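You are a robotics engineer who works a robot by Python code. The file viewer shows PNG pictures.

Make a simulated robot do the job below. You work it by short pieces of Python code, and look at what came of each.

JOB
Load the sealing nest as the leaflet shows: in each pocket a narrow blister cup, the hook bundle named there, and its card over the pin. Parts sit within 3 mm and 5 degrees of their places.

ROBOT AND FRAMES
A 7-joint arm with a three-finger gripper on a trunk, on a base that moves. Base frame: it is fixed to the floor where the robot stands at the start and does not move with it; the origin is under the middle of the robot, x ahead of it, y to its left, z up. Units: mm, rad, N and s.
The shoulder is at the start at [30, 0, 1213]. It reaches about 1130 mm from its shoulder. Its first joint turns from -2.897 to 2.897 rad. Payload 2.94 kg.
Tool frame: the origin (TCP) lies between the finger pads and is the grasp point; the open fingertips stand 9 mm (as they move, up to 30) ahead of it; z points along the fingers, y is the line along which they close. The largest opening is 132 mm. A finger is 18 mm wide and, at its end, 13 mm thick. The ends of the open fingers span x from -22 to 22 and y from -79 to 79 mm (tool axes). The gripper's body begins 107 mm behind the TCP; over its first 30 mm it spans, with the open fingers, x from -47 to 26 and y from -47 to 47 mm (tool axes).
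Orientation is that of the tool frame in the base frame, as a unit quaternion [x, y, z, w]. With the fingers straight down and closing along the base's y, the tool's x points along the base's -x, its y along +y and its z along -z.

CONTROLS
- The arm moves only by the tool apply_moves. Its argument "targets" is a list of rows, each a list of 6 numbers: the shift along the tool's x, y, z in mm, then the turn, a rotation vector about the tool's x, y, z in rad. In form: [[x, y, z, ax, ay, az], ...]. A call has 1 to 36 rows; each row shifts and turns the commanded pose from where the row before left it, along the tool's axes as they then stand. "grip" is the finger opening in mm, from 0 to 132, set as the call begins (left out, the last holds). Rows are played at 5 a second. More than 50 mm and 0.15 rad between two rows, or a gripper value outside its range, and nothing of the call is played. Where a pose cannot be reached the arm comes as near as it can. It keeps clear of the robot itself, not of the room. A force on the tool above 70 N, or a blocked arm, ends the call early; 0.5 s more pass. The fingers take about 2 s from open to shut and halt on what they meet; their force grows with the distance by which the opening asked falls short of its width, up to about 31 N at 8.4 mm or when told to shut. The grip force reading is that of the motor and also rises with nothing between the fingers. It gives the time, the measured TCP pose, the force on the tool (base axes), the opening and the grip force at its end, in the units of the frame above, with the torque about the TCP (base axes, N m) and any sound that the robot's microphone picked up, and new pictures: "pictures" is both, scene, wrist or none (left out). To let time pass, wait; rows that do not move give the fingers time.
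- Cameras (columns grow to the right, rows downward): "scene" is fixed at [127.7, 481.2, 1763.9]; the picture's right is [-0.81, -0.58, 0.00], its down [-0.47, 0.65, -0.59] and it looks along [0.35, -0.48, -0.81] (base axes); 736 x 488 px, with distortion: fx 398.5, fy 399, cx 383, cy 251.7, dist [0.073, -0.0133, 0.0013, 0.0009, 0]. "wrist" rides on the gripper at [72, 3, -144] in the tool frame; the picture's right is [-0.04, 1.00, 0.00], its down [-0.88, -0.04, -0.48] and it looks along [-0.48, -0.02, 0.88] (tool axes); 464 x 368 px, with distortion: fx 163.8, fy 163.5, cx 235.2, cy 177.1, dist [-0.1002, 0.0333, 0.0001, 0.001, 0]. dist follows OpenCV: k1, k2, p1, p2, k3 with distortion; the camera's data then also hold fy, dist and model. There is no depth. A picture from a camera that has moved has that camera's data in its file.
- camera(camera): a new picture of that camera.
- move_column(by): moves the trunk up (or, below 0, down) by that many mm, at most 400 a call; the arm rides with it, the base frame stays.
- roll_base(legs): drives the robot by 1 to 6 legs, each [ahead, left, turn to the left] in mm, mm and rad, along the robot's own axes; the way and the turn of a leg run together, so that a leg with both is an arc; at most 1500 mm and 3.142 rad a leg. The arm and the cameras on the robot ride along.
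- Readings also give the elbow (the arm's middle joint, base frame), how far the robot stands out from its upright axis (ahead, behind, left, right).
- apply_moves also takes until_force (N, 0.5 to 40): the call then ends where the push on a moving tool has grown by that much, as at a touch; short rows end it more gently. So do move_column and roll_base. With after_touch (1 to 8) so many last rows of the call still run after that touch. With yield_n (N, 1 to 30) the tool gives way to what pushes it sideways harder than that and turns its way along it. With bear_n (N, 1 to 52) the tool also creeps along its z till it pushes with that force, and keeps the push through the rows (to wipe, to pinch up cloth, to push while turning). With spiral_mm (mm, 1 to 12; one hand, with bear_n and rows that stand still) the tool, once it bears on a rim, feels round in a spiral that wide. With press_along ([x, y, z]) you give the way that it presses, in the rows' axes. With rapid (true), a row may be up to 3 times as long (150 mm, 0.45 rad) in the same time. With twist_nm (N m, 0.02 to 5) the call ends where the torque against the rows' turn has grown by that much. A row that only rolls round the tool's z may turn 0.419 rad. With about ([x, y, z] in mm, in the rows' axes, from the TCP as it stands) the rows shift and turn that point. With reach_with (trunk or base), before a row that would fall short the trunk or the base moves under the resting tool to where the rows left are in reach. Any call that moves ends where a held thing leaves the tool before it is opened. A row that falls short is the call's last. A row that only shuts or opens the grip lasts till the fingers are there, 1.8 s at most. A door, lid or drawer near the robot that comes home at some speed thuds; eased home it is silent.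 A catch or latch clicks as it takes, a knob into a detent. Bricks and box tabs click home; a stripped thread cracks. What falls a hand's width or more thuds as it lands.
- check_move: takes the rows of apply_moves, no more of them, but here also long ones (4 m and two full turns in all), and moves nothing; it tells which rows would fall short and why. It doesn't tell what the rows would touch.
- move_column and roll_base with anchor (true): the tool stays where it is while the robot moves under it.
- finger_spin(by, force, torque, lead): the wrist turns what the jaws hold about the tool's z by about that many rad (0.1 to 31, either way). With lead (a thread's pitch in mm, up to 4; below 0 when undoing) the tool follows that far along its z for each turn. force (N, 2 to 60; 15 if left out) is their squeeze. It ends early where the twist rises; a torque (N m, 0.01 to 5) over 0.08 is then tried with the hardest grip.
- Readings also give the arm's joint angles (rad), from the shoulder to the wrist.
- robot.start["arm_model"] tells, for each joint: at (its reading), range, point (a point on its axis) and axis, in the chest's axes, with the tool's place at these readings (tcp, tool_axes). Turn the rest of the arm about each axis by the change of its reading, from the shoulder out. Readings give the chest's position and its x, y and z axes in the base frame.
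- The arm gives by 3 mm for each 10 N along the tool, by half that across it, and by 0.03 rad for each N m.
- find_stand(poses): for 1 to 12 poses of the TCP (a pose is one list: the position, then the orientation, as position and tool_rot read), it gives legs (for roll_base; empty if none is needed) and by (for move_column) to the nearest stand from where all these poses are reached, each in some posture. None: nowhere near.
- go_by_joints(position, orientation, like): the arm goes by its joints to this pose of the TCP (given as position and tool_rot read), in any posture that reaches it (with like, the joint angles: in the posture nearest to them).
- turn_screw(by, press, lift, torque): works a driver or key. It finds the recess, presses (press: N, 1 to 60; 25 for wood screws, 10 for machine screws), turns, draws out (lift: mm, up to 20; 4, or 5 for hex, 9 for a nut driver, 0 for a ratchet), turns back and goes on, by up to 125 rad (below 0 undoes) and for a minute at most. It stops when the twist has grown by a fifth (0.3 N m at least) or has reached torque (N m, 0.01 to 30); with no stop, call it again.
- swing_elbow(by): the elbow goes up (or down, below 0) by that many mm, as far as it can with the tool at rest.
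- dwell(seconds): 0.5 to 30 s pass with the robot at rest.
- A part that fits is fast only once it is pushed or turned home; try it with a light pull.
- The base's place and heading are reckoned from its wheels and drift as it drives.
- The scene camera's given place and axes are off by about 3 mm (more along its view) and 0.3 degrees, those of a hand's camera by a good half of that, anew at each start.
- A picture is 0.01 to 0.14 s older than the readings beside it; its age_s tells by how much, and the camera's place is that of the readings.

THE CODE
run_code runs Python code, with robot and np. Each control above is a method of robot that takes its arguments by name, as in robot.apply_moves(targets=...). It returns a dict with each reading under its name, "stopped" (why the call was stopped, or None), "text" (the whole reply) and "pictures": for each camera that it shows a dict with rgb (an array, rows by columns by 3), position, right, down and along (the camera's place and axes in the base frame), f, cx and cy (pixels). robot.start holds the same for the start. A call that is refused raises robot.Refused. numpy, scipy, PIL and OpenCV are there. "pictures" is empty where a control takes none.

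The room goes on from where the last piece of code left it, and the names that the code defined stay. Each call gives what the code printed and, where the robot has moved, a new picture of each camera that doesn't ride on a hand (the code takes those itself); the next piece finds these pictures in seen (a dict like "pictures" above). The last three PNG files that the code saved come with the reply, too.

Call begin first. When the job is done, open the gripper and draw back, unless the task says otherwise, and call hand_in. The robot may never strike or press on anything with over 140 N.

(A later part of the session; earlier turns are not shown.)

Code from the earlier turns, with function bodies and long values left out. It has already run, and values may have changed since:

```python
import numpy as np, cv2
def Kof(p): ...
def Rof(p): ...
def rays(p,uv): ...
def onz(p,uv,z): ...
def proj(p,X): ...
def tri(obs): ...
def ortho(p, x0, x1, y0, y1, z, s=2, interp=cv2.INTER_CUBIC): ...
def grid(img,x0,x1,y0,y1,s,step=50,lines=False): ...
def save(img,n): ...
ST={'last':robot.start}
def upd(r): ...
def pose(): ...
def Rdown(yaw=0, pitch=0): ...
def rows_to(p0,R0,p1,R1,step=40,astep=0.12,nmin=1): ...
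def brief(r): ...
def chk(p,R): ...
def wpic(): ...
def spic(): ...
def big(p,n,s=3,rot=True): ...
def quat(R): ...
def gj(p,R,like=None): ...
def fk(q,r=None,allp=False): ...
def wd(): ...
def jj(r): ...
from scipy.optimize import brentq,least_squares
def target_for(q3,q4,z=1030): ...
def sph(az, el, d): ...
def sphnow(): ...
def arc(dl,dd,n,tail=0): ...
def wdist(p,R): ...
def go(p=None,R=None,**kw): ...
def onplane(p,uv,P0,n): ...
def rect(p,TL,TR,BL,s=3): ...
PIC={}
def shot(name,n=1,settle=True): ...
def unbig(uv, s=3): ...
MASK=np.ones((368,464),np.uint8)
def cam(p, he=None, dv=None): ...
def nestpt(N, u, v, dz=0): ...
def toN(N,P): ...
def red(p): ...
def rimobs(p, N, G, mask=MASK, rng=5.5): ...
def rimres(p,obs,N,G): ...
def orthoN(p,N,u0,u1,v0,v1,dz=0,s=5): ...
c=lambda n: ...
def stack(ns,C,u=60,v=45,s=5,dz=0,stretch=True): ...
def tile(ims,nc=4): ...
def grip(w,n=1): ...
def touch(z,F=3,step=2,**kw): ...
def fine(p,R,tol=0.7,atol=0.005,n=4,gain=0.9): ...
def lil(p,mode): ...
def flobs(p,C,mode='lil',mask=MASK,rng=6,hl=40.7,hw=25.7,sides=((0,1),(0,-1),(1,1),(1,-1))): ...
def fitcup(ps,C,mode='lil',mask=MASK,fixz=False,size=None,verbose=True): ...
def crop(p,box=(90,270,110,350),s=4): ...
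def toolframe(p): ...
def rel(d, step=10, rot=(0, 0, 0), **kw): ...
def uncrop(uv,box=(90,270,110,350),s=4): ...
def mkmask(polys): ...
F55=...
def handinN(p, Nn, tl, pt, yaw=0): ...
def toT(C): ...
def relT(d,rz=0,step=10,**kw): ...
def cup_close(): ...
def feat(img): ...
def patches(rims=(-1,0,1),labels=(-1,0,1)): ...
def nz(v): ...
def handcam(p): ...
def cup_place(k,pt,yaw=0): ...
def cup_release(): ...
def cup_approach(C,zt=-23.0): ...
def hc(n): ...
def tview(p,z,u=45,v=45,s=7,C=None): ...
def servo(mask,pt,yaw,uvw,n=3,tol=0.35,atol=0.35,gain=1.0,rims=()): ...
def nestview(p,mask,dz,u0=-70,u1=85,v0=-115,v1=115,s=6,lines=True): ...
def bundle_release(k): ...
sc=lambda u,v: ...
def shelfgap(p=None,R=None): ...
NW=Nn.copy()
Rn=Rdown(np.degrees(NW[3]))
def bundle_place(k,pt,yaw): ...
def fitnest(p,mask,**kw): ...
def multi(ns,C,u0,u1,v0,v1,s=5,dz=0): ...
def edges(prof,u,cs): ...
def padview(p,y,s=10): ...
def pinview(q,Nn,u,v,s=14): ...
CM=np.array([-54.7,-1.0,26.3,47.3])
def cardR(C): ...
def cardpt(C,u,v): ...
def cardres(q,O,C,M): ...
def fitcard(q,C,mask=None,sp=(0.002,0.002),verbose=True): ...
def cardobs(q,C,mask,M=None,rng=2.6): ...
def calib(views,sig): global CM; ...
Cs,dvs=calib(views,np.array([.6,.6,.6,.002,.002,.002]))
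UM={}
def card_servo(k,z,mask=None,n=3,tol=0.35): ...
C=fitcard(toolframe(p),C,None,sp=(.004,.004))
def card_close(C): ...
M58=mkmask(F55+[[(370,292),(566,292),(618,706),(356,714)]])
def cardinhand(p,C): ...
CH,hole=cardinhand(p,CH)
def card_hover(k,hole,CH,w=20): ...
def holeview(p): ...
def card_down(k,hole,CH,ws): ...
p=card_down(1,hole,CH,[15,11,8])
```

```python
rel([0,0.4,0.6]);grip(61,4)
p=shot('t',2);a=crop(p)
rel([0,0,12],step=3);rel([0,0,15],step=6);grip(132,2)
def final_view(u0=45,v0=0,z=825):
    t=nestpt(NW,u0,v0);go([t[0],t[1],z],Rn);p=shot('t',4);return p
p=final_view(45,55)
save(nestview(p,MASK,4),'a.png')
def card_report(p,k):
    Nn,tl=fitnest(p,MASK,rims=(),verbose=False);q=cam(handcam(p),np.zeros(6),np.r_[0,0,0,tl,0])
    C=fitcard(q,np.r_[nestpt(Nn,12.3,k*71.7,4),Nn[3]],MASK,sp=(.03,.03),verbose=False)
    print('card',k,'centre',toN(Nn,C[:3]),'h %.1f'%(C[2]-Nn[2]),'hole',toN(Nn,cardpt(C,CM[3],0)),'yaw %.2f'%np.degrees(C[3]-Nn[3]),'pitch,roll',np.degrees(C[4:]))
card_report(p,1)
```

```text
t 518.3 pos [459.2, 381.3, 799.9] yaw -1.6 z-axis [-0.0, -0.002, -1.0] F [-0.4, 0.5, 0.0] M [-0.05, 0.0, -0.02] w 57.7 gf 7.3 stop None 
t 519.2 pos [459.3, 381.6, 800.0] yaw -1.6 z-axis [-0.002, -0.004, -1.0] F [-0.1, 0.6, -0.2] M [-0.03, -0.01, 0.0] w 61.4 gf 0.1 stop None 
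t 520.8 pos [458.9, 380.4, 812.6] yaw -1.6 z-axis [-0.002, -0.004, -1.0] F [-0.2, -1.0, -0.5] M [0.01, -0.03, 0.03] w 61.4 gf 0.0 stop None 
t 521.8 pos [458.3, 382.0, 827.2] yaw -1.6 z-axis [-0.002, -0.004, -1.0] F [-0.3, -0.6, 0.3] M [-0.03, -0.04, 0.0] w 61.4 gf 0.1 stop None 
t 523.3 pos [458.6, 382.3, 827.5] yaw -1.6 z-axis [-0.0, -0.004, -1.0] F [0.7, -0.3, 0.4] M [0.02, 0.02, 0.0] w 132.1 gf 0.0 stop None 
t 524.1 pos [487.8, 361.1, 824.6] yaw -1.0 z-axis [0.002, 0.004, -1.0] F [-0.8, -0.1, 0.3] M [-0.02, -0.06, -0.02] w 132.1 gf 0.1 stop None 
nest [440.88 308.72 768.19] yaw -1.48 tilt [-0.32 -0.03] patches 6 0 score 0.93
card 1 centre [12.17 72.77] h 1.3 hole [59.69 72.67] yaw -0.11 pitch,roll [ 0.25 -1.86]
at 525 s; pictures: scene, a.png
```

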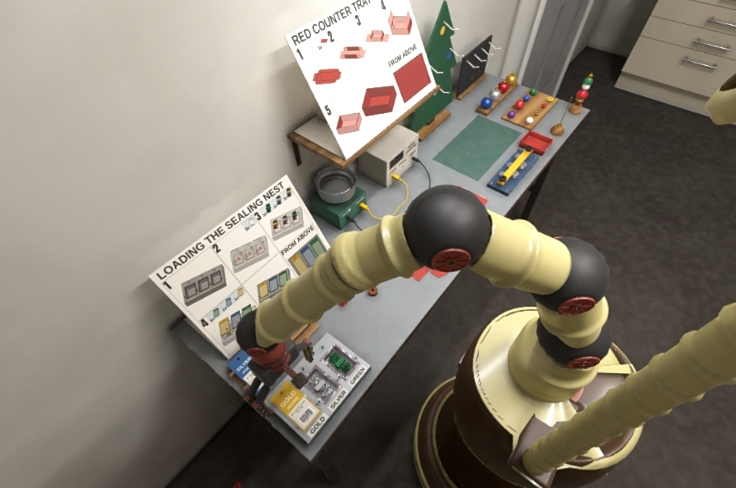

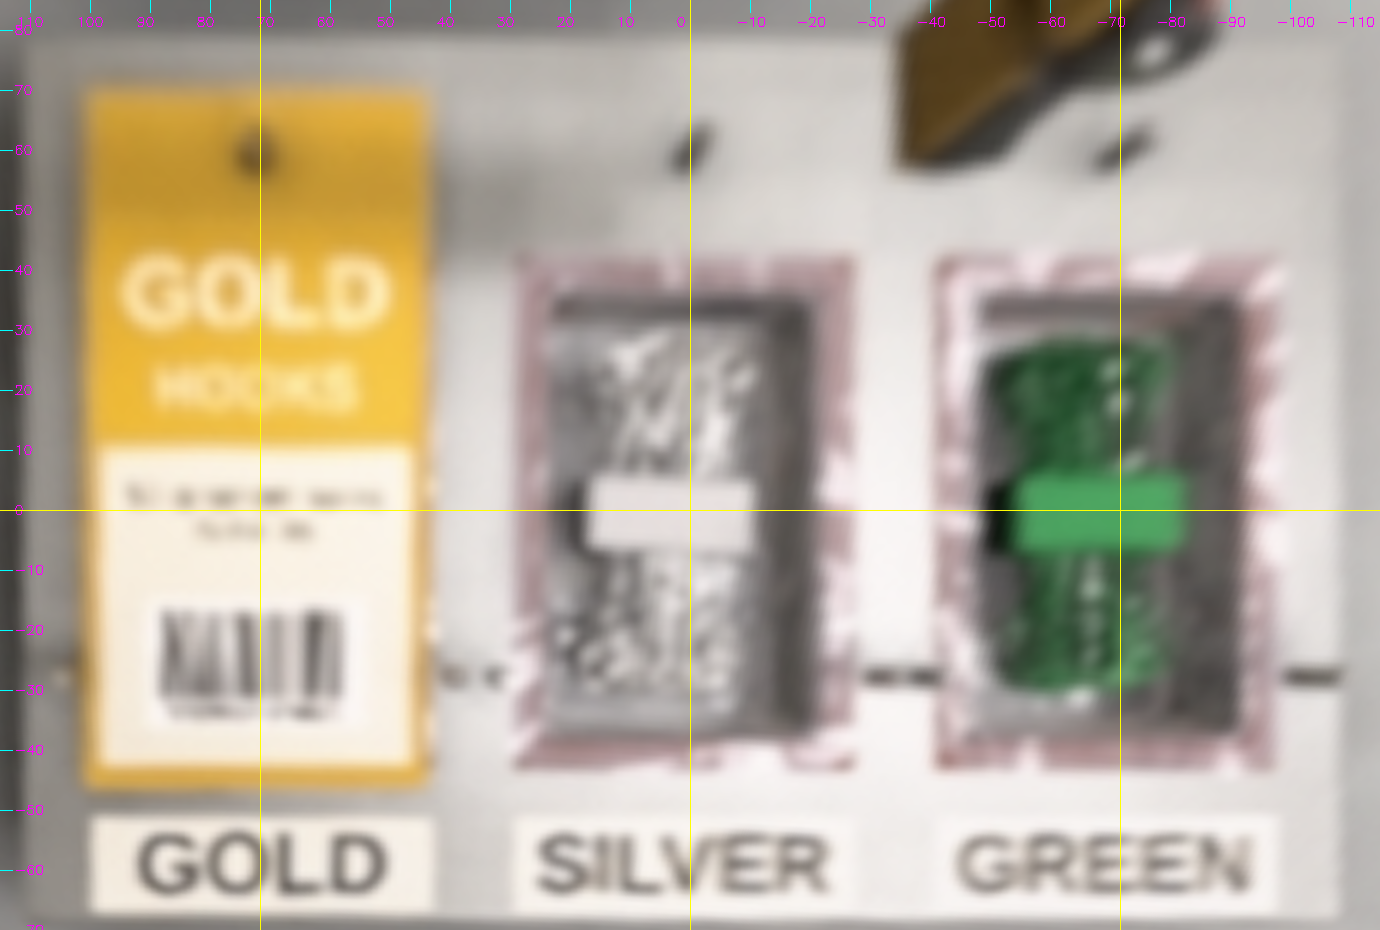

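```python
def card_approach(k):
    t=cardpt(Cs[k],UM[k],0);R_=Rdown(np.degrees(Cs[k][3]))
    go([t[0],t[1],830],R_,grip=66,step=20);grip(66,2)
    go([t[0],t[1],803],R_,step=8)
    p,C=card_servo(k,-35,tol=0.45)
    ex=cardpt(C,UM[k],36)[0];assert abs(ex)<0.9
    dz=C[2]+24.4
    r=relT([0.7*ex,0,dz],step=1.5,until_force=2)
    C[2]-=dz
    p=shot('t',3);C=fitcard(toolframe(p),C,None,sp=(.004,.004));print(ST['last']['mean force']);save(crop(p),'a.png');return p,C,r
p,C,r=card_approach('green')
```

```text
t 526.4 pos [615.6, 302.6, 829.5] yaw -2.3 z-axis [-0.004, -0.002, -1.0] F [-0.1, -1.3, -0.3] M [0.01, -0.03, -0.03] w 65.7 gf 0.0 stop None 
t 526.8 pos [615.3, 302.7, 829.4] yaw -2.3 z-axis [-0.002, -0.002, -1.0] F [0.8, -0.1, -0.7] M [-0.01, -0.01, 0.01] w 65.7 gf 0.2 stop None 
t 528.1 pos [611.2, 302.5, 803.7] yaw -3.0 z-axis [0.002, 0.002, -1.0] F [-0.2, 0.1, 0.7] M [-0.03, 0.01, -0.01] w 65.7 gf 0.1 stop None 
card [  0.     0.64 -46.32] yaw,pitch,roll [ 0.59  0.05 -0.01] hole [ 47.52   1.12 -46.28] 21 rms 0.07
   err [  2.28   1.06 -11.32]
t 529.6 pos [613.5, 304.8, 792.0] yaw -2.5 z-axis [0.004, -0.0, -1.0] F [-0.7, 0.6, -0.2] M [0.0, -0.01, 0.0] w 65.7 gf 0.2 stop None 
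card [ -2.4   -0.21 -34.74] yaw,pitch,roll [-0.07 -0.06  0.01] hole [ 45.12  -0.27 -34.79] 21 rms 0.09
   err [-0.13  0.19  0.26]
t 532.0 pos [613.5, 305.3, 785.4] yaw -2.5 z-axis [0.004, 0.002, -1.0] F [0.4, 0.2, 0.8] M [0.0, -0.03, -0.02] w 65.7 gf 0.0 stop stopped in row 7: the force on the tool changed by as much as was asked; the commanded pose now lies on the row's line, as far along as the tool got 
card [ -3.01  -0.84 -28.33] yaw,pitch,roll [ 0.01 -0.02 -0.  ] hole [ 44.52  -0.83 -28.35] 21 rms 0.07
[0.08, -0.11, 0.06]
at 532 s; pictures: scene, a.png
```

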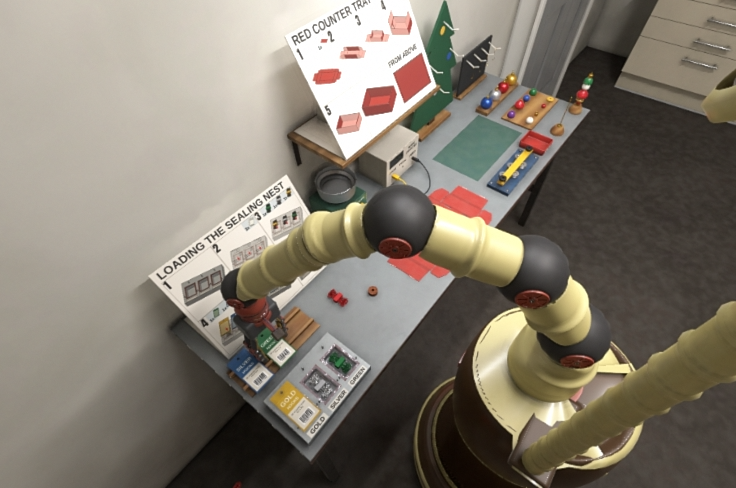

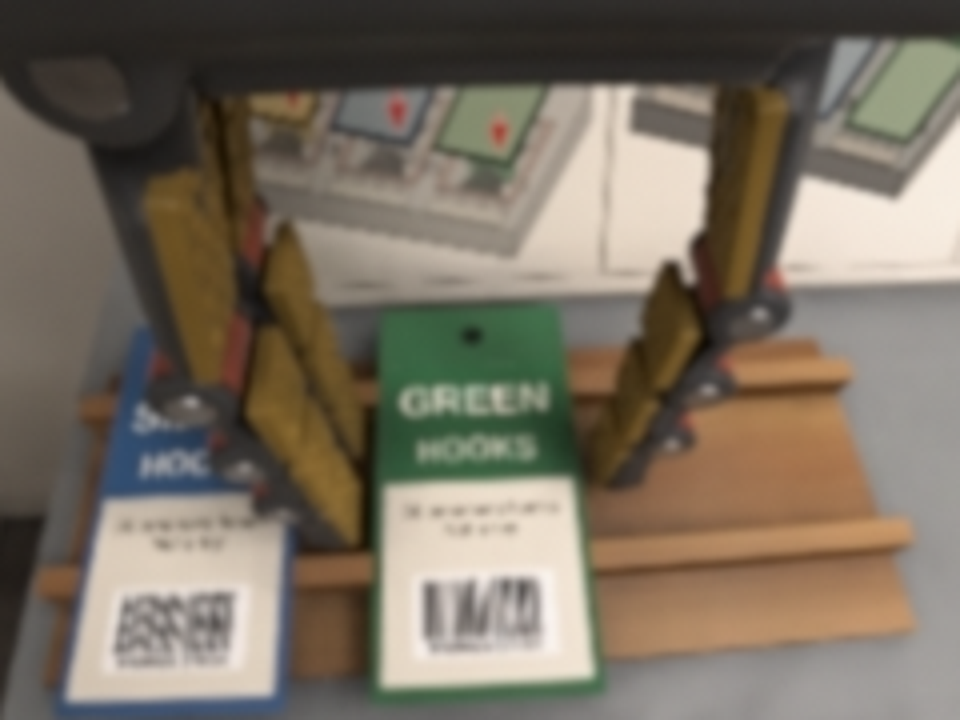

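```python
relT([-1.2,-0.3,2])
p=shot('t',3);C=fitcard(toolframe(p),C,None,sp=(.004,.004))
ex=cardpt(C,UM['green'],36)[0];print(ex)
dz=C[2]+24.4
r=relT([0,0,dz],step=1.2,until_force=2);C[2]-=dz
p=shot('t',3);C=fitcard(toolframe(p),C,None,sp=(.004,.004));print(ST['last']['mean force']);save(crop(p),'a.png')
```

```text
t 533.0 pos [613.2, 304.8, 786.8] yaw -2.5 z-axis [0.004, -0.0, -1.0] F [-0.1, 0.4, -0.3] M [-0.01, -0.01, 0.02] w 65.7 gf 0.1 stop None 
card [ -1.95  -0.28 -30.09] yaw,pitch,roll [ 0.04 -0.15  0.02] hole [ 45.57  -0.25 -30.21] 21 rms 0.08
0.29904261886789274
t 534.9 pos [614.2, 305.2, 783.1] yaw -2.5 z-axis [0.002, -0.0, -1.0] F [-0.8, 0.5, -0.2] M [-0.02, -0.01, 0.02] w 65.7 gf 0.1 stop None 
card [ -2.89  -0.38 -25.15] yaw,pitch,roll [ 0.04  0.04 -0.01] hole [ 44.64  -0.35 -25.11] 21 rms 0.06
[0.23, -0.22, 0.01]
at 535 s; pictures: scene, a.png
```

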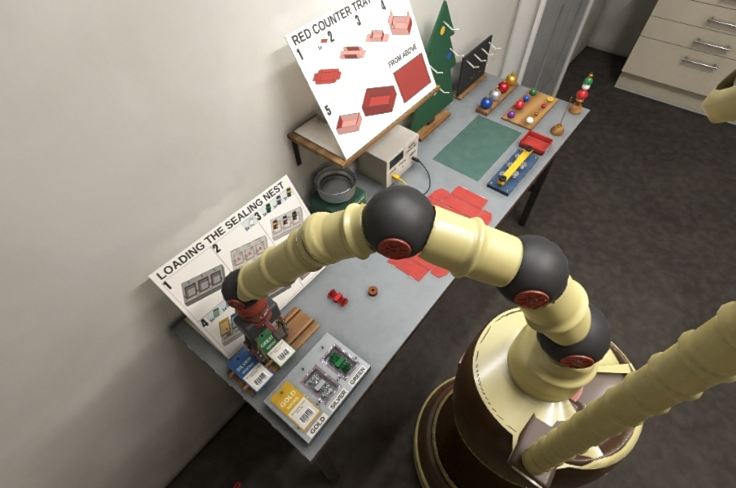

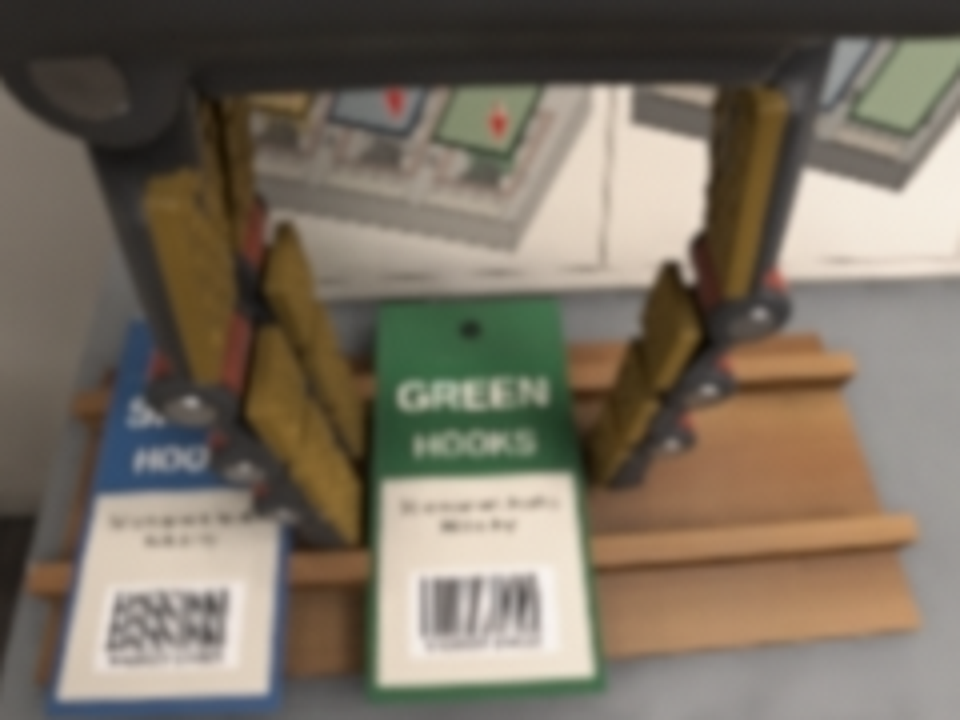

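```python
p,CH=card_close(C)
def cardinhand(p,C,bias=0.):
    C=fitcard(toolframe(p),C,None,sp=(.03,.03))
    C2=C.copy();C2[4]-=np.radians(bias);q=toolframe(p);O=cardobs(q,C,None)
    s=least_squares(lambda x:cardres(q,O,np.r_[x,C2[4:]],CM)/.15,C2[:4],loss='soft_l1',x_scale=[1,1,1,.02]);C2[:4]=s.x
    uv=[o[1] for o in O if o[0]==4];h=onplane(q,uv,C2[:3],cardR(C2)[:,2])[0];print('   hole',h);return C,h
CH,hole=cardinhand(p,CH);assert abs(CH[4])<.03
rel([-20,0,18],step=10)
p=card_hover(-1,hole,CH);save(crop(p),'a.png');cardinhand(p,CH)
```

```text
t 536.8 pos [613.8, 305.2, 783.2] yaw -1.9 z-axis [0.002, -0.0, -1.0] F [-0.4, 0.7, -0.7] M [-0.02, -0.03, 0.03] w 58.0 gf 7.5 stop None 
t 537.9 pos [613.0, 303.8, 789.7] yaw -1.9 z-axis [0.002, -0.0, -1.0] F [0.3, 0.3, 0.8] M [0.0, 0.01, -0.02] w 58.0 gf 7.7 stop None 
t 539.4 pos [611.2, 304.9, 820.0] yaw -1.9 z-axis [0.002, -0.0, -1.0] F [-0.6, 0.0, -0.8] M [-0.02, 0.03, -0.02] w 58.0 gf 7.9 stop None 
card [ -2.81  -0.52 -25.19] yaw,pitch,roll [-0.38  0.15 -0.14] hole [ 44.71  -0.84 -25.06] 21 rms 0.07
card [ -2.81  -0.52 -25.19] yaw,pitch,roll [-0.38  0.15 -0.14] hole [ 44.71  -0.84 -25.06] 21 rms 0.07
   hole [ 44.7   -0.84 -25.06]
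t 540.8 pos [592.3, 304.6, 839.9] yaw -1.9 z-axis [0.004, -0.0, -1.0] F [0.1, 0.4, -0.1] M [-0.02, 0.02, 0.0] w 58.0 gf 7.3 stop None 
t 542.9 pos [455.5, 235.2, 834.1] yaw -1.5 z-axis [-0.002, 0.004, -1.0] F [-0.1, -0.5, 0.3] M [0.01, 0.01, 0.0] w 58.0 gf 7.8 stop None 
t 543.8 pos [455.1, 238.8, 816.8] yaw -0.5 z-axis [0.002, -0.004, -1.0] F [-0.2, 0.7, -0.9] M [0.0, 0.01, 0.03] w 58.0 gf 7.8 stop None 
nest [441.   308.25 767.54] yaw -1.40 tilt [ 0.04 -0.03] patches 6 0 score 0.95
   at [ 60.25 -69.2   24.1 ] yaw 0.56
nest [441.73 308.48 766.92] yaw -1.45 tilt [-0.27  0.02] patches 6 0 score 0.94
   at [ 59.45 -72.39  20.01] yaw 0.04
nest [441.52 307.66 769.24] yaw -1.46 tilt [-0.31 -0.02] patches 6 0 score 0.94
   at [ 59.95 -71.56  19.39] yaw 0.05
card [ -2.77  -0.73 -25.56] yaw,pitch,roll [-0.88  0.71 -0.22] hole [ 44.74  -1.46 -24.97] 21 rms 0.14
   hole [ 44.74  -1.54 -24.97]
at 547 s; pictures: scene, a.png
```

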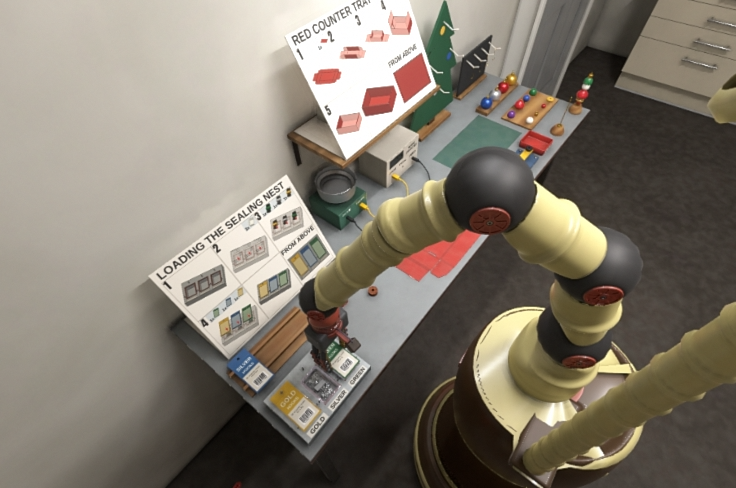

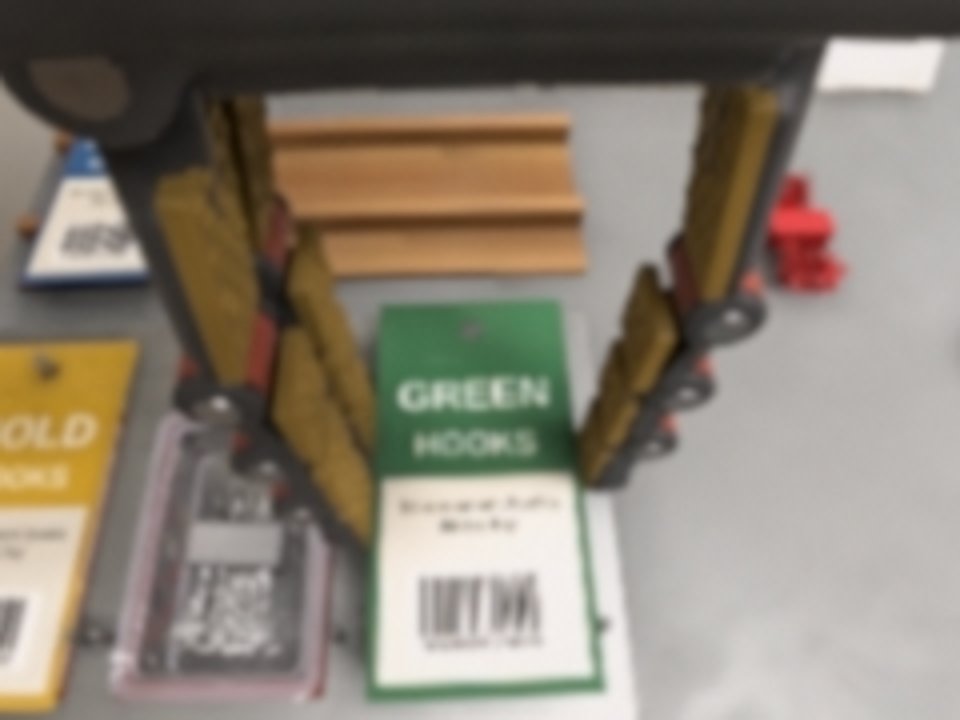

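```python
p=card_down(-1,hole,CH,[14,10,7.3])
```

```text
t 547.7 pos [453.1, 237.0, 806.6] yaw -1.0 z-axis [0.002, -0.002, -1.0] F [0.5, -0.2, -0.1] M [0.0, -0.02, 0.03] w 58.0 gf 7.8 stop None 
   hole at [ 59.4  -71.4   14.81] yaw 0.05 [-0.18, -0.51, 0.32]
card [ -2.86  -0.31 -25.38] yaw,pitch,roll [0.   0.13 0.79] hole [ 44.66  -0.31 -25.27] 21 rms 0.12
t 549.4 pos [453.7, 236.7, 803.3] yaw -1.0 z-axis [0.002, -0.002, -1.0] F [0.0, -0.4, 0.5] M [-0.01, 0.01, 0.0] w 58.0 gf 8.1 stop None 
   hole at [ 59.38 -71.28   9.61] yaw 0.04 [0.17, 0.08, -0.18]
card [ -2.77  -0.35 -25.71] yaw,pitch,roll [-0.13 -0.03  0.41] hole [ 44.75  -0.46 -25.74] 21 rms 0.11
t 550.5 pos [453.4, 236.0, 800.1] yaw -1.0 z-axis [0.002, -0.002, -1.0] F [-0.5, -0.2, -0.1] M [0.01, -0.04, 0.0] w 58.0 gf 8.1 stop None 
   hole at [ 59.37 -72.24   7.18] yaw 0.04 [-0.28, 0.23, -0.31]
card [ -2.93  -0.49 -24.54] yaw,pitch,roll [-0.31  3.37  0.24] hole [ 44.51  -0.75 -21.74] 21 rms 0.18
at 551 s; pictures: scene, b.png, a.png
```

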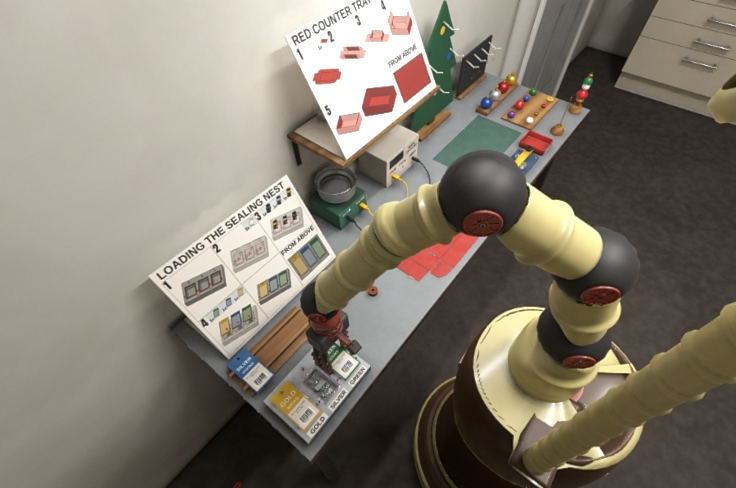

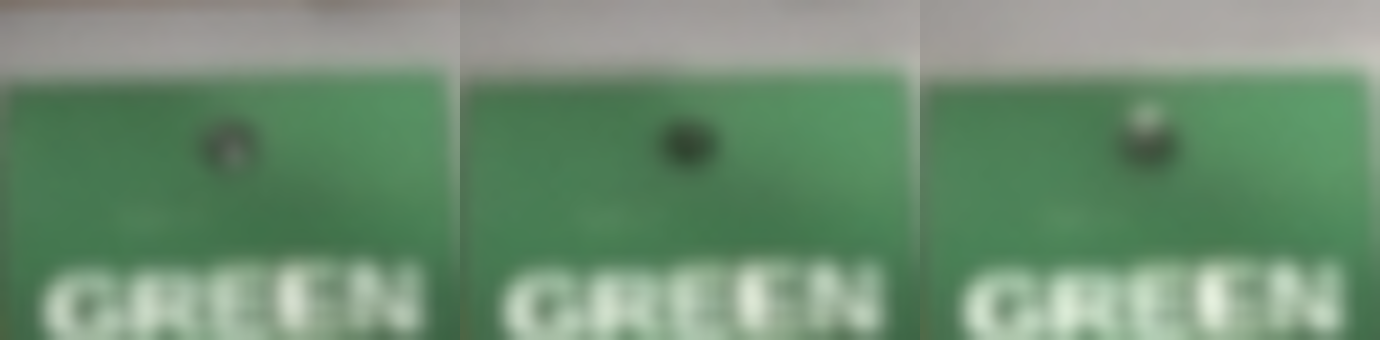

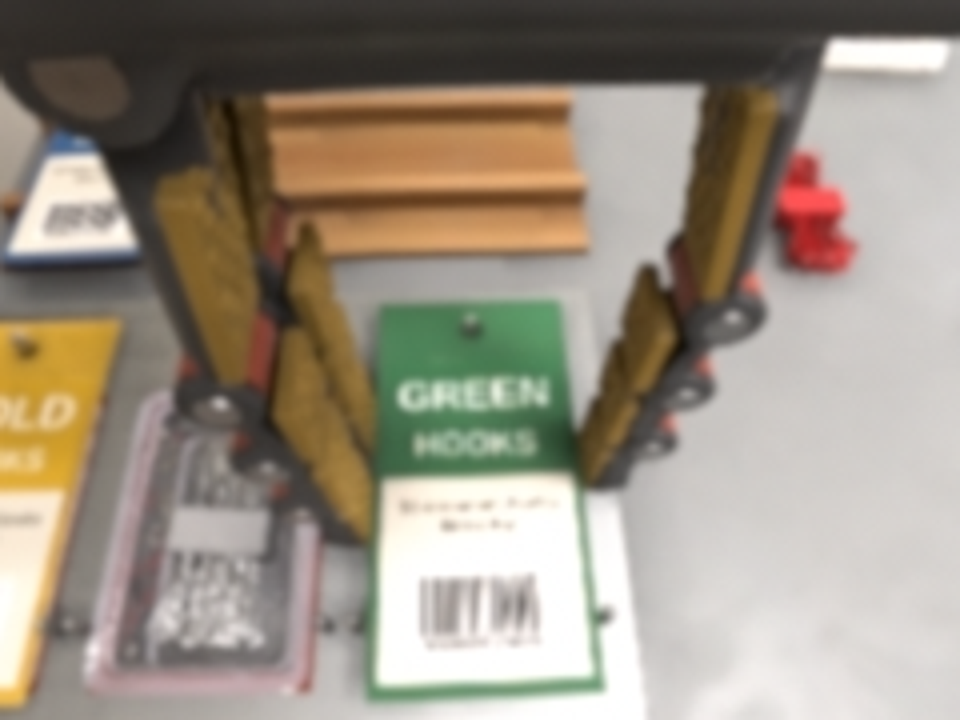

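```python
rel([0.2,0.3,0.3]);grip(61,4)
rel([0,0,12],step=3);rel([0,0,15],step=6);grip(132,2)
p=final_view(45,-25)
save(nestview(p,MASK,3.5),'b.png');card_report(p,-1)
UM['blue']-=0.3
p,C,r=card_approach('blue')
```

```text
t 551.5 pos [454.8, 237.0, 800.6] yaw -1.0 z-axis [0.002, -0.002, -1.0] F [-0.1, 1.0, -0.7] M [0.03, 0.0, 0.02] w 58.0 gf 7.8 stop None 
t 552.5 pos [454.3, 236.8, 800.1] yaw -1.5 z-axis [0.002, -0.004, -1.0] F [-0.3, 0.3, 0.4] M [-0.02, 0.01, -0.01] w 61.3 gf 0.0 stop None 
t 553.6 pos [454.8, 236.5, 813.0] yaw -1.5 z-axis [0.002, -0.004, -1.0] F [1.2, 0.0, -0.1] M [-0.01, 0.01, -0.01] w 61.3 gf 0.2 stop None 
t 554.6 pos [453.1, 237.3, 826.9] yaw -1.5 z-axis [-0.0, -0.004, -1.0] F [-0.6, -0.3, 0.3] M [0.0, 0.05, 0.02] w 61.3 gf 0.0 stop None 
t 556.4 pos [453.4, 237.8, 827.0] yaw -1.5 z-axis [0.002, -0.004, -1.0] F [-0.6, -0.2, 1.0] M [-0.04, -0.02, -0.02] w 132.1 gf 0.1 stop None 
t 557.3 pos [487.8, 279.8, 824.7] yaw -1.1 z-axis [-0.006, 0.0, -1.0] F [-0.2, -0.2, 0.1] M [0.0, 0.0, 0.04] w 132.1 gf 0.0 stop None 
nest [442.24 307.57 767.78] yaw -1.59 tilt [-0.04  0.06] patches 6 0 score 0.94
card -1 centre [ 12.12 -71.04] h 2.9 hole [ 59.64 -70.66] yaw 0.46 pitch,roll [-0.17  2.3 ]
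t 560.1 pos [615.2, 384.2, 831.6] yaw -1.0 z-axis [0.0, 0.002, -1.0] F [0.0, -0.2, 0.6] M [0.05, -0.01, -0.01] w 65.4 gf 0.0 stop None 
t 560.7 pos [615.7, 384.4, 831.6] yaw -1.6 z-axis [0.002, 0.004, -1.0] F [-0.1, 0.1, -0.6] M [-0.01, -0.01, -0.01] w 65.4 gf 0.1 stop None 
t 562.1 pos [615.7, 382.3, 802.2] yaw -1.3 z-axis [-0.0, -0.006, -1.0] F [-0.2, -0.7, 0.1] M [0.01, -0.02, -0.05] w 65.4 gf 0.0 stop None 
card [ -3.22   1.87 -43.98] yaw,pitch,roll [-0.41 -1.02  0.  ] hole [ 44.3    1.53 -44.82] 21 rms 0.12
   err [-0.52  2.25 -8.98]
t 563.6 pos [614.0, 384.2, 794.1] yaw -1.6 z-axis [-0.0, -0.006, -1.0] F [-0.6, -0.2, 0.0] M [-0.02, 0.0, 0.01] w 65.4 gf 0.1 stop None 
card [ -2.57  -0.17 -35.3 ] yaw,pitch,roll [ 0.07 -1.12 -0.  ] hole [ 44.94  -0.11 -36.23] 21 rms 0.11
   err [ 0.13  0.23 -0.3 ]
t 566.0 pos [615.4, 383.9, 783.3] yaw -1.6 z-axis [-0.0, -0.006, -1.0] F [0.5, 0.0, -1.2] M [0.01, -0.03, -0.02] w 65.4 gf 0.1 stop None 
card [ -2.    -0.22 -24.43] yaw,pitch,roll [ 0.24 -1.07  0.01] hole [ 45.51  -0.02 -25.31] 21 rms 0.10
[0.96, 0.02, 0.37]
at 566 s; pictures: scene, b.png, a.png
```

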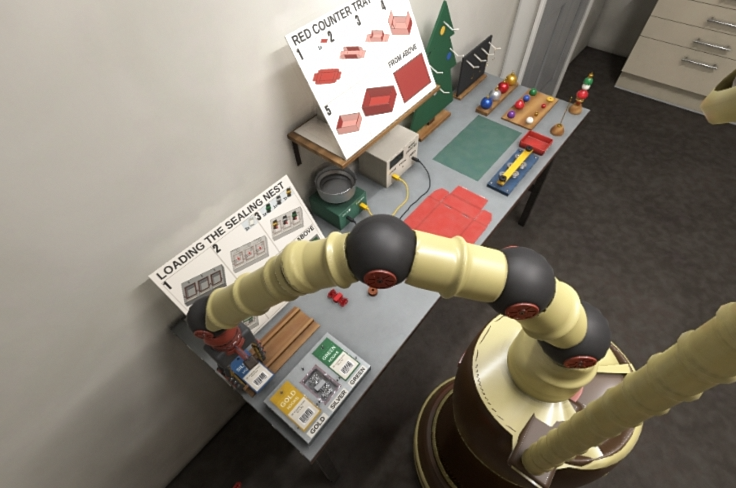

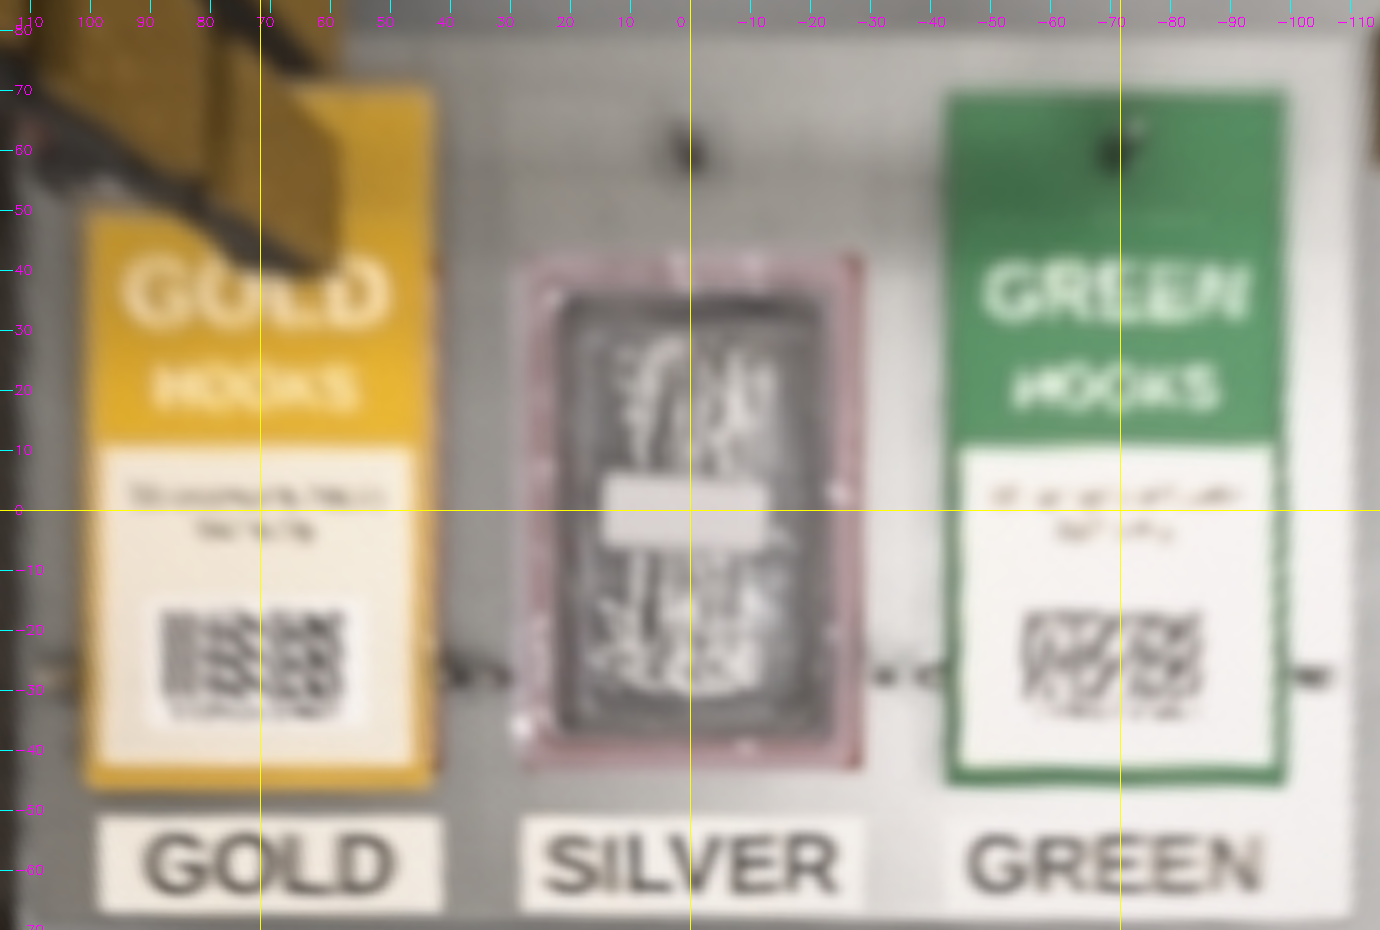

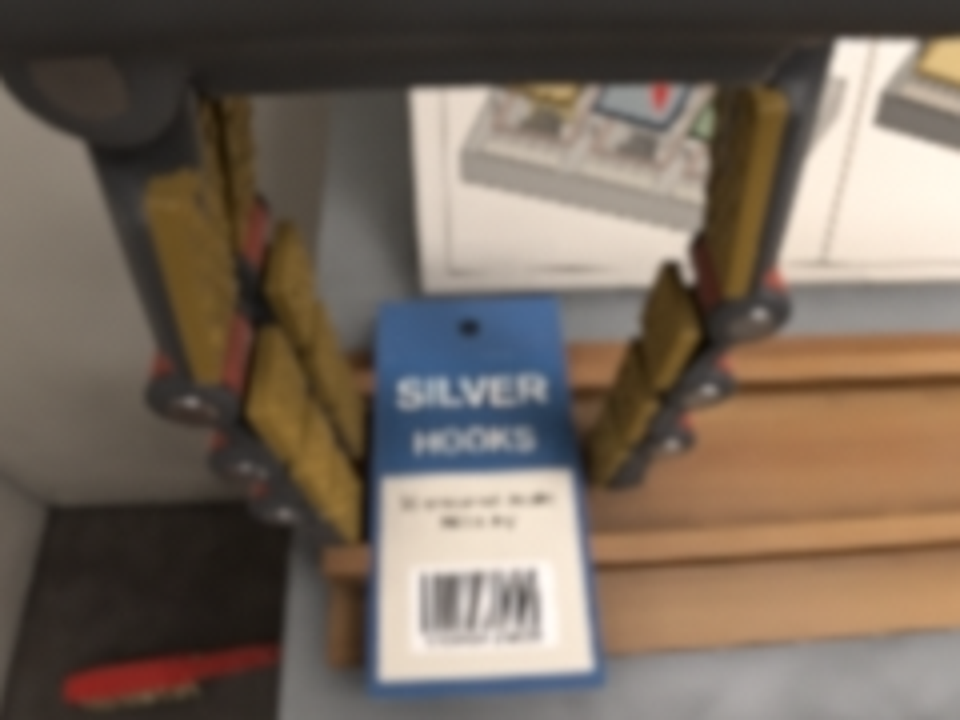

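```python
relT([0.4,0,0])
p=shot('t',3);Cflat=fitcard(toolframe(p),C,None,sp=(.03,.03))
p,CH=card_close(C)
CH,hole=cardinhand(p,CH,bias=np.degrees(Cflat[4]));assert abs(CH[4]-Cflat[4])<.03
p_ref=p
rel([-20,0,18],step=10)
p=card_hover(0,hole,CH);save(crop(p),'a.png');cardinhand(p,CH,bias=np.degrees(Cflat[4]))
```

```text
t 566.9 pos [614.5, 383.3, 782.1] yaw -1.6 z-axis [-0.0, -0.006, -1.0] F [-0.2, 0.3, 0.4] M [-0.02, 0.03, 0.03] w 65.4 gf 0.0 stop None 
card [ -2.74   0.15 -23.26] yaw,pitch,roll [ 0.1  -1.13 -0.04] hole [ 44.77   0.24 -24.2 ] 21 rms 0.09
t 568.8 pos [614.3, 383.5, 782.3] yaw -1.6 z-axis [0.002, -0.004, -1.0] F [-0.2, -0.2, 0.5] M [0.0, 0.02, -0.01] w 57.9 gf 8.1 stop None 
t 569.9 pos [615.0, 385.4, 789.1] yaw -1.6 z-axis [0.004, -0.004, -1.0] F [0.0, 0.4, -0.3] M [0.0, -0.02, -0.01] w 57.9 gf 8.3 stop None 
t 571.5 pos [616.0, 384.6, 820.2] yaw -1.6 z-axis [0.002, -0.004, -1.0] F [-0.2, -0.2, 0.3] M [0.03, 0.0, 0.01] w 57.9 gf 8.2 stop None 
card [ -2.45  -0.49 -23.16] yaw,pitch,roll [-0.35 -0.99  1.05] hole [ 45.07  -0.78 -23.98] 21 rms 0.09
card [ -2.45  -0.49 -23.16] yaw,pitch,roll [-0.35 -0.99  1.05] hole [ 45.07  -0.78 -23.98] 21 rms 0.09
   hole [ 44.54  -0.73 -23.25]
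t 573.1 pos [595.1, 384.1, 838.7] yaw -1.6 z-axis [0.004, -0.004, -1.0] F [0.2, 0.2, -0.5] M [-0.02, 0.03, 0.0] w 57.9 gf 8.2 stop None 
t 575.1 pos [457.4, 308.0, 835.3] yaw -1.1 z-axis [-0.004, 0.0, -1.0] F [-0.3, 0.2, 0.6] M [-0.02, 0.0, -0.02] w 57.9 gf 7.9 stop None 
t 576.1 pos [456.7, 307.3, 815.0] yaw -0.7 z-axis [0.0, 0.002, -1.0] F [-0.2, 0.2, -0.5] M [0.01, 0.0, 0.0] w 57.9 gf 8.2 stop None 
nest [441.38 307.52 767.9 ] yaw -1.34 tilt [-0.01 -0.02] patches 6 0 score 0.95
   at [59.87  0.05 24.05] yaw 0.42
nest [441.01 307.7  768.31] yaw -1.43 tilt [-0.09 -0.01] patches 6 0 score 0.95
   at [59.51  0.5  19.94] yaw -0.07
nest [441.12 309.02 768.82] yaw -1.41 tilt [-0.1  -0.05] patches 6 0 score 0.95
   at [58.81  0.15 19.13] yaw -0.08
nest [440.86 307.42 767.53] yaw -1.43 tilt [ 0.04 -0.01] patches 6 0 score 0.94
   at [59.58 -0.06 20.52] yaw -0.06
card [ -2.45  -0.45 -23.58] yaw,pitch,roll [-0.43 -1.18  0.79] hole [ 45.06  -0.81 -24.56] 21 rms 0.10
   hole [ 44.41  -0.78 -23.67]
at 580 s; pictures: scene, a.png
```

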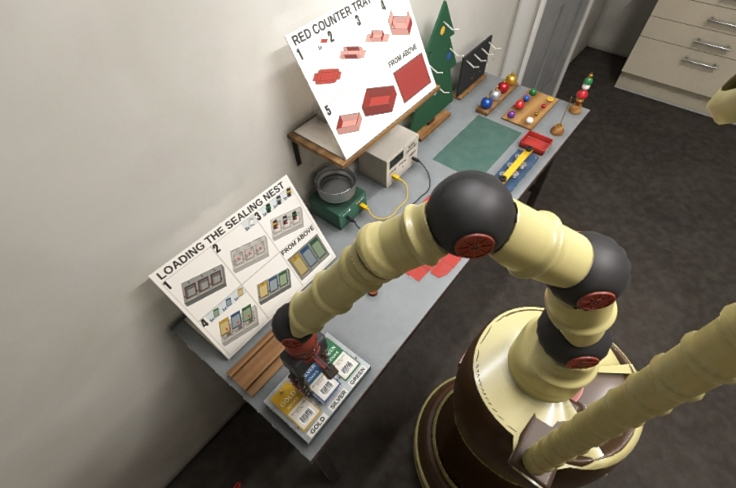

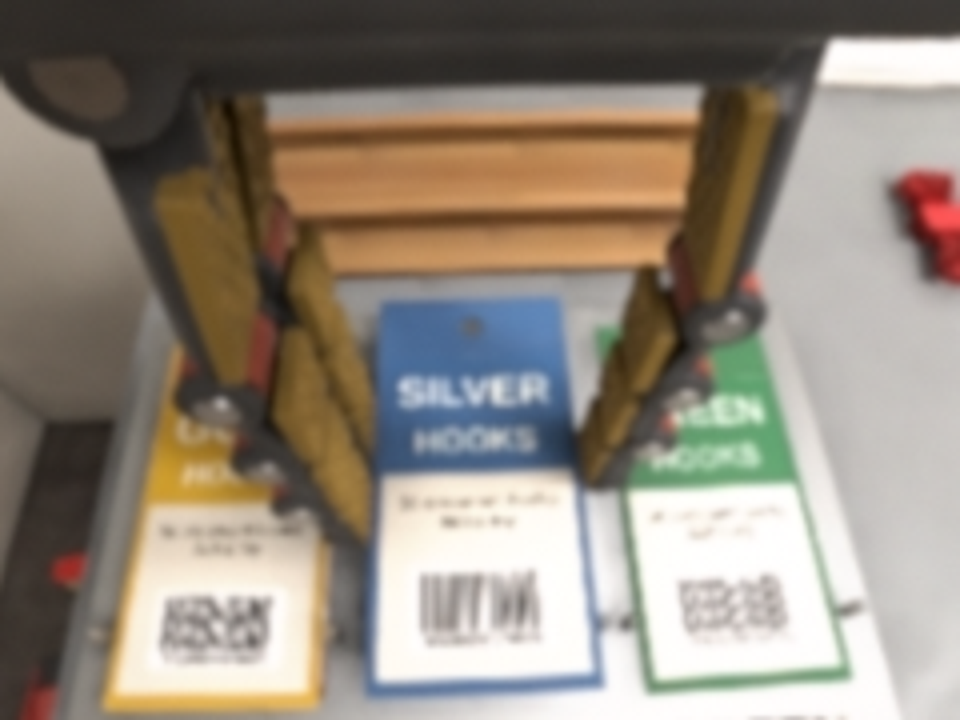

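```python
hole=np.array([44.7,-0.76,-23.7])
p=card_down(0,hole,CH,[14.5,11.5,9.8])
```

```text
t 580.6 pos [456.3, 308.2, 805.9] yaw -1.1 z-axis [0.0, 0.0, -1.0] F [0.5, 1.1, -0.3] M [0.01, -0.02, 0.03] w 57.9 gf 8.2 stop None 
   hole at [59.85 -0.27 14.35] yaw -0.08 [-0.41, -0.33, -0.51]
card [ -2.4   -0.37 -23.44] yaw,pitch,roll [-0.33 -0.13  1.02] hole [ 45.12  -0.65 -23.55] 21 rms 0.09
t 581.8 pos [456.0, 308.8, 804.1] yaw -1.3 z-axis [0.0, 0.0, -1.0] F [-0.6, -0.2, 1.4] M [0.01, -0.04, -0.04] w 57.9 gf 7.9 stop None 
   hole at [59.97 -0.31 12.41] yaw -0.08 [-1.18, -0.22, 0.88]
card [ -2.43  -0.36 -23.35] yaw,pitch,roll [-0.18 -0.01  1.38] hole [ 45.09  -0.51 -23.36] 21 rms 0.10
t 583.6 pos [455.6, 308.5, 801.2] yaw -1.1 z-axis [0.0, 0.002, -1.0] F [-0.8, -0.2, -0.8] M [0.0, 0.07, 0.02] w 57.9 gf 7.6 stop stopped in row 2: the force on the tool changed by as much as was asked; the commanded pose now lies on the row's line, as far along as the tool got 
   hole at [59.67 -0.04  9.55] yaw -0.06 [-1.4, 0.31, -0.45]
card [ -2.43  -0.33 -23.94] yaw,pitch,roll [-0.26 -1.6   0.79] hole [ 45.08  -0.54 -25.27] 21 rms 0.18
at 584 s; pictures: scene, b.png, a.png
```

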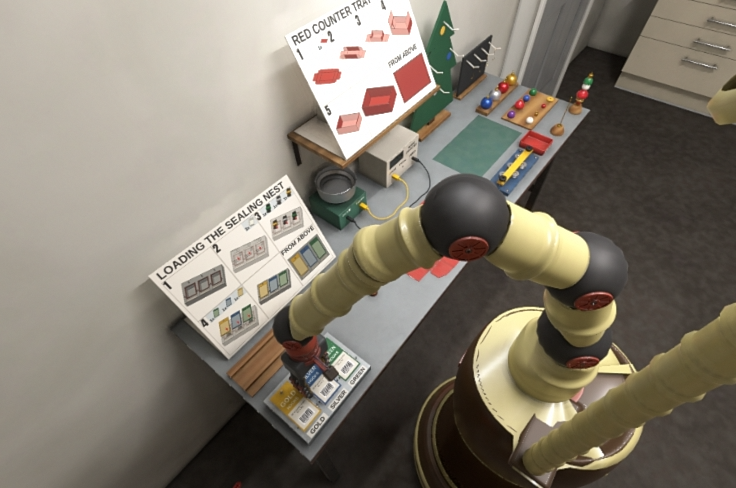

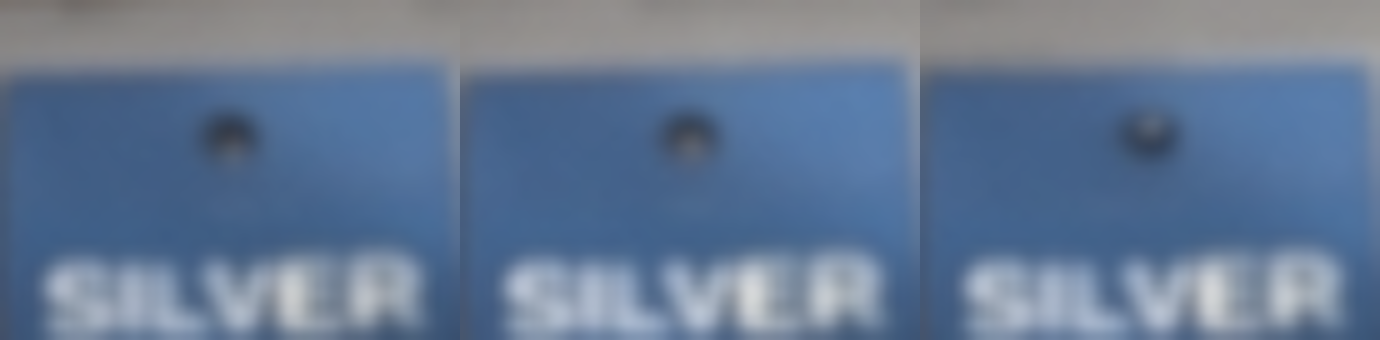

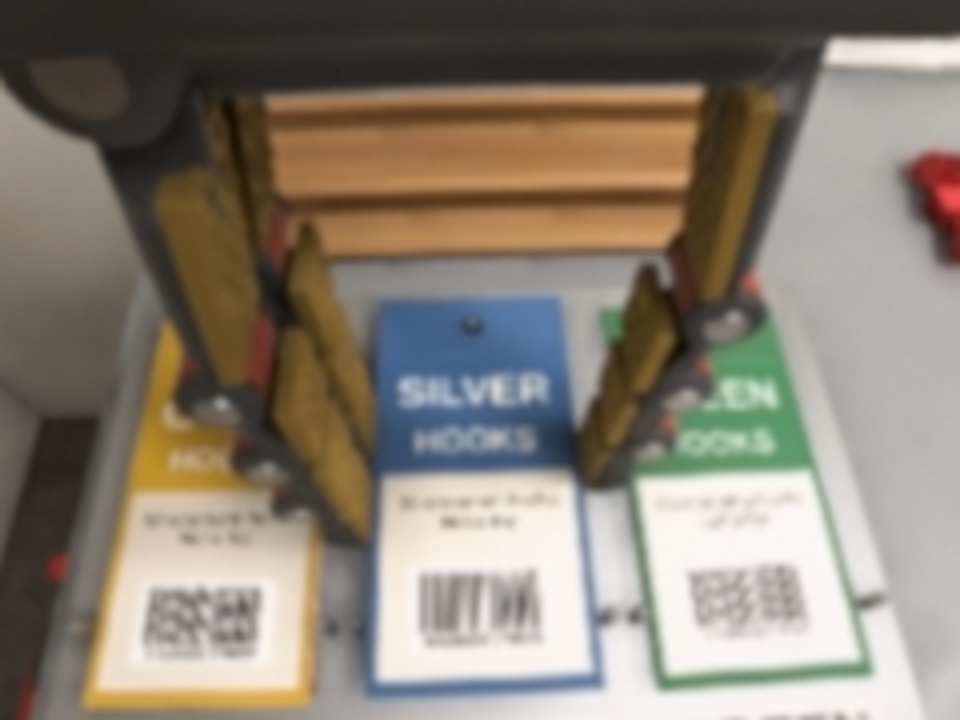

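```python
rel([-0.6,0,0]);r=upd(robot.dwell(seconds=0.6));print(r['mean force'])
grip(60,5)
p=shot('t',3);a=crop(p);print(ST['last']['mean force'])
rel([0,0,4],step=1.5)
p=shot('t',3);save(np.hstack([a,crop(p)]),'a.png')
```

```text
t 584.4 pos [455.6, 308.5, 801.2] yaw -1.1 z-axis [0.0, 0.002, -1.0] F [-1.9, 0.7, -0.8] M [-0.01, 0.09, -0.03] w 57.9 gf 7.5 stop None 
[-1.74, 0.14, -0.57]
t 586.2 pos [455.7, 308.8, 801.5] yaw -1.1 z-axis [-0.002, 0.002, -1.0] F [0.1, -0.9, 0.6] M [0.03, -0.01, 0.01] w 60.2 gf 0.1 stop None 
[-0.04, 0.1, 0.03]
t 587.5 pos [455.8, 308.8, 803.1] yaw -1.1 z-axis [0.0, 0.002, -1.0] F [-0.4, 0.0, 0.5] M [-0.03, 0.03, 0.04] w 60.2 gf 0.1 stop None
at 588 s; pictures: scene, a.png
```

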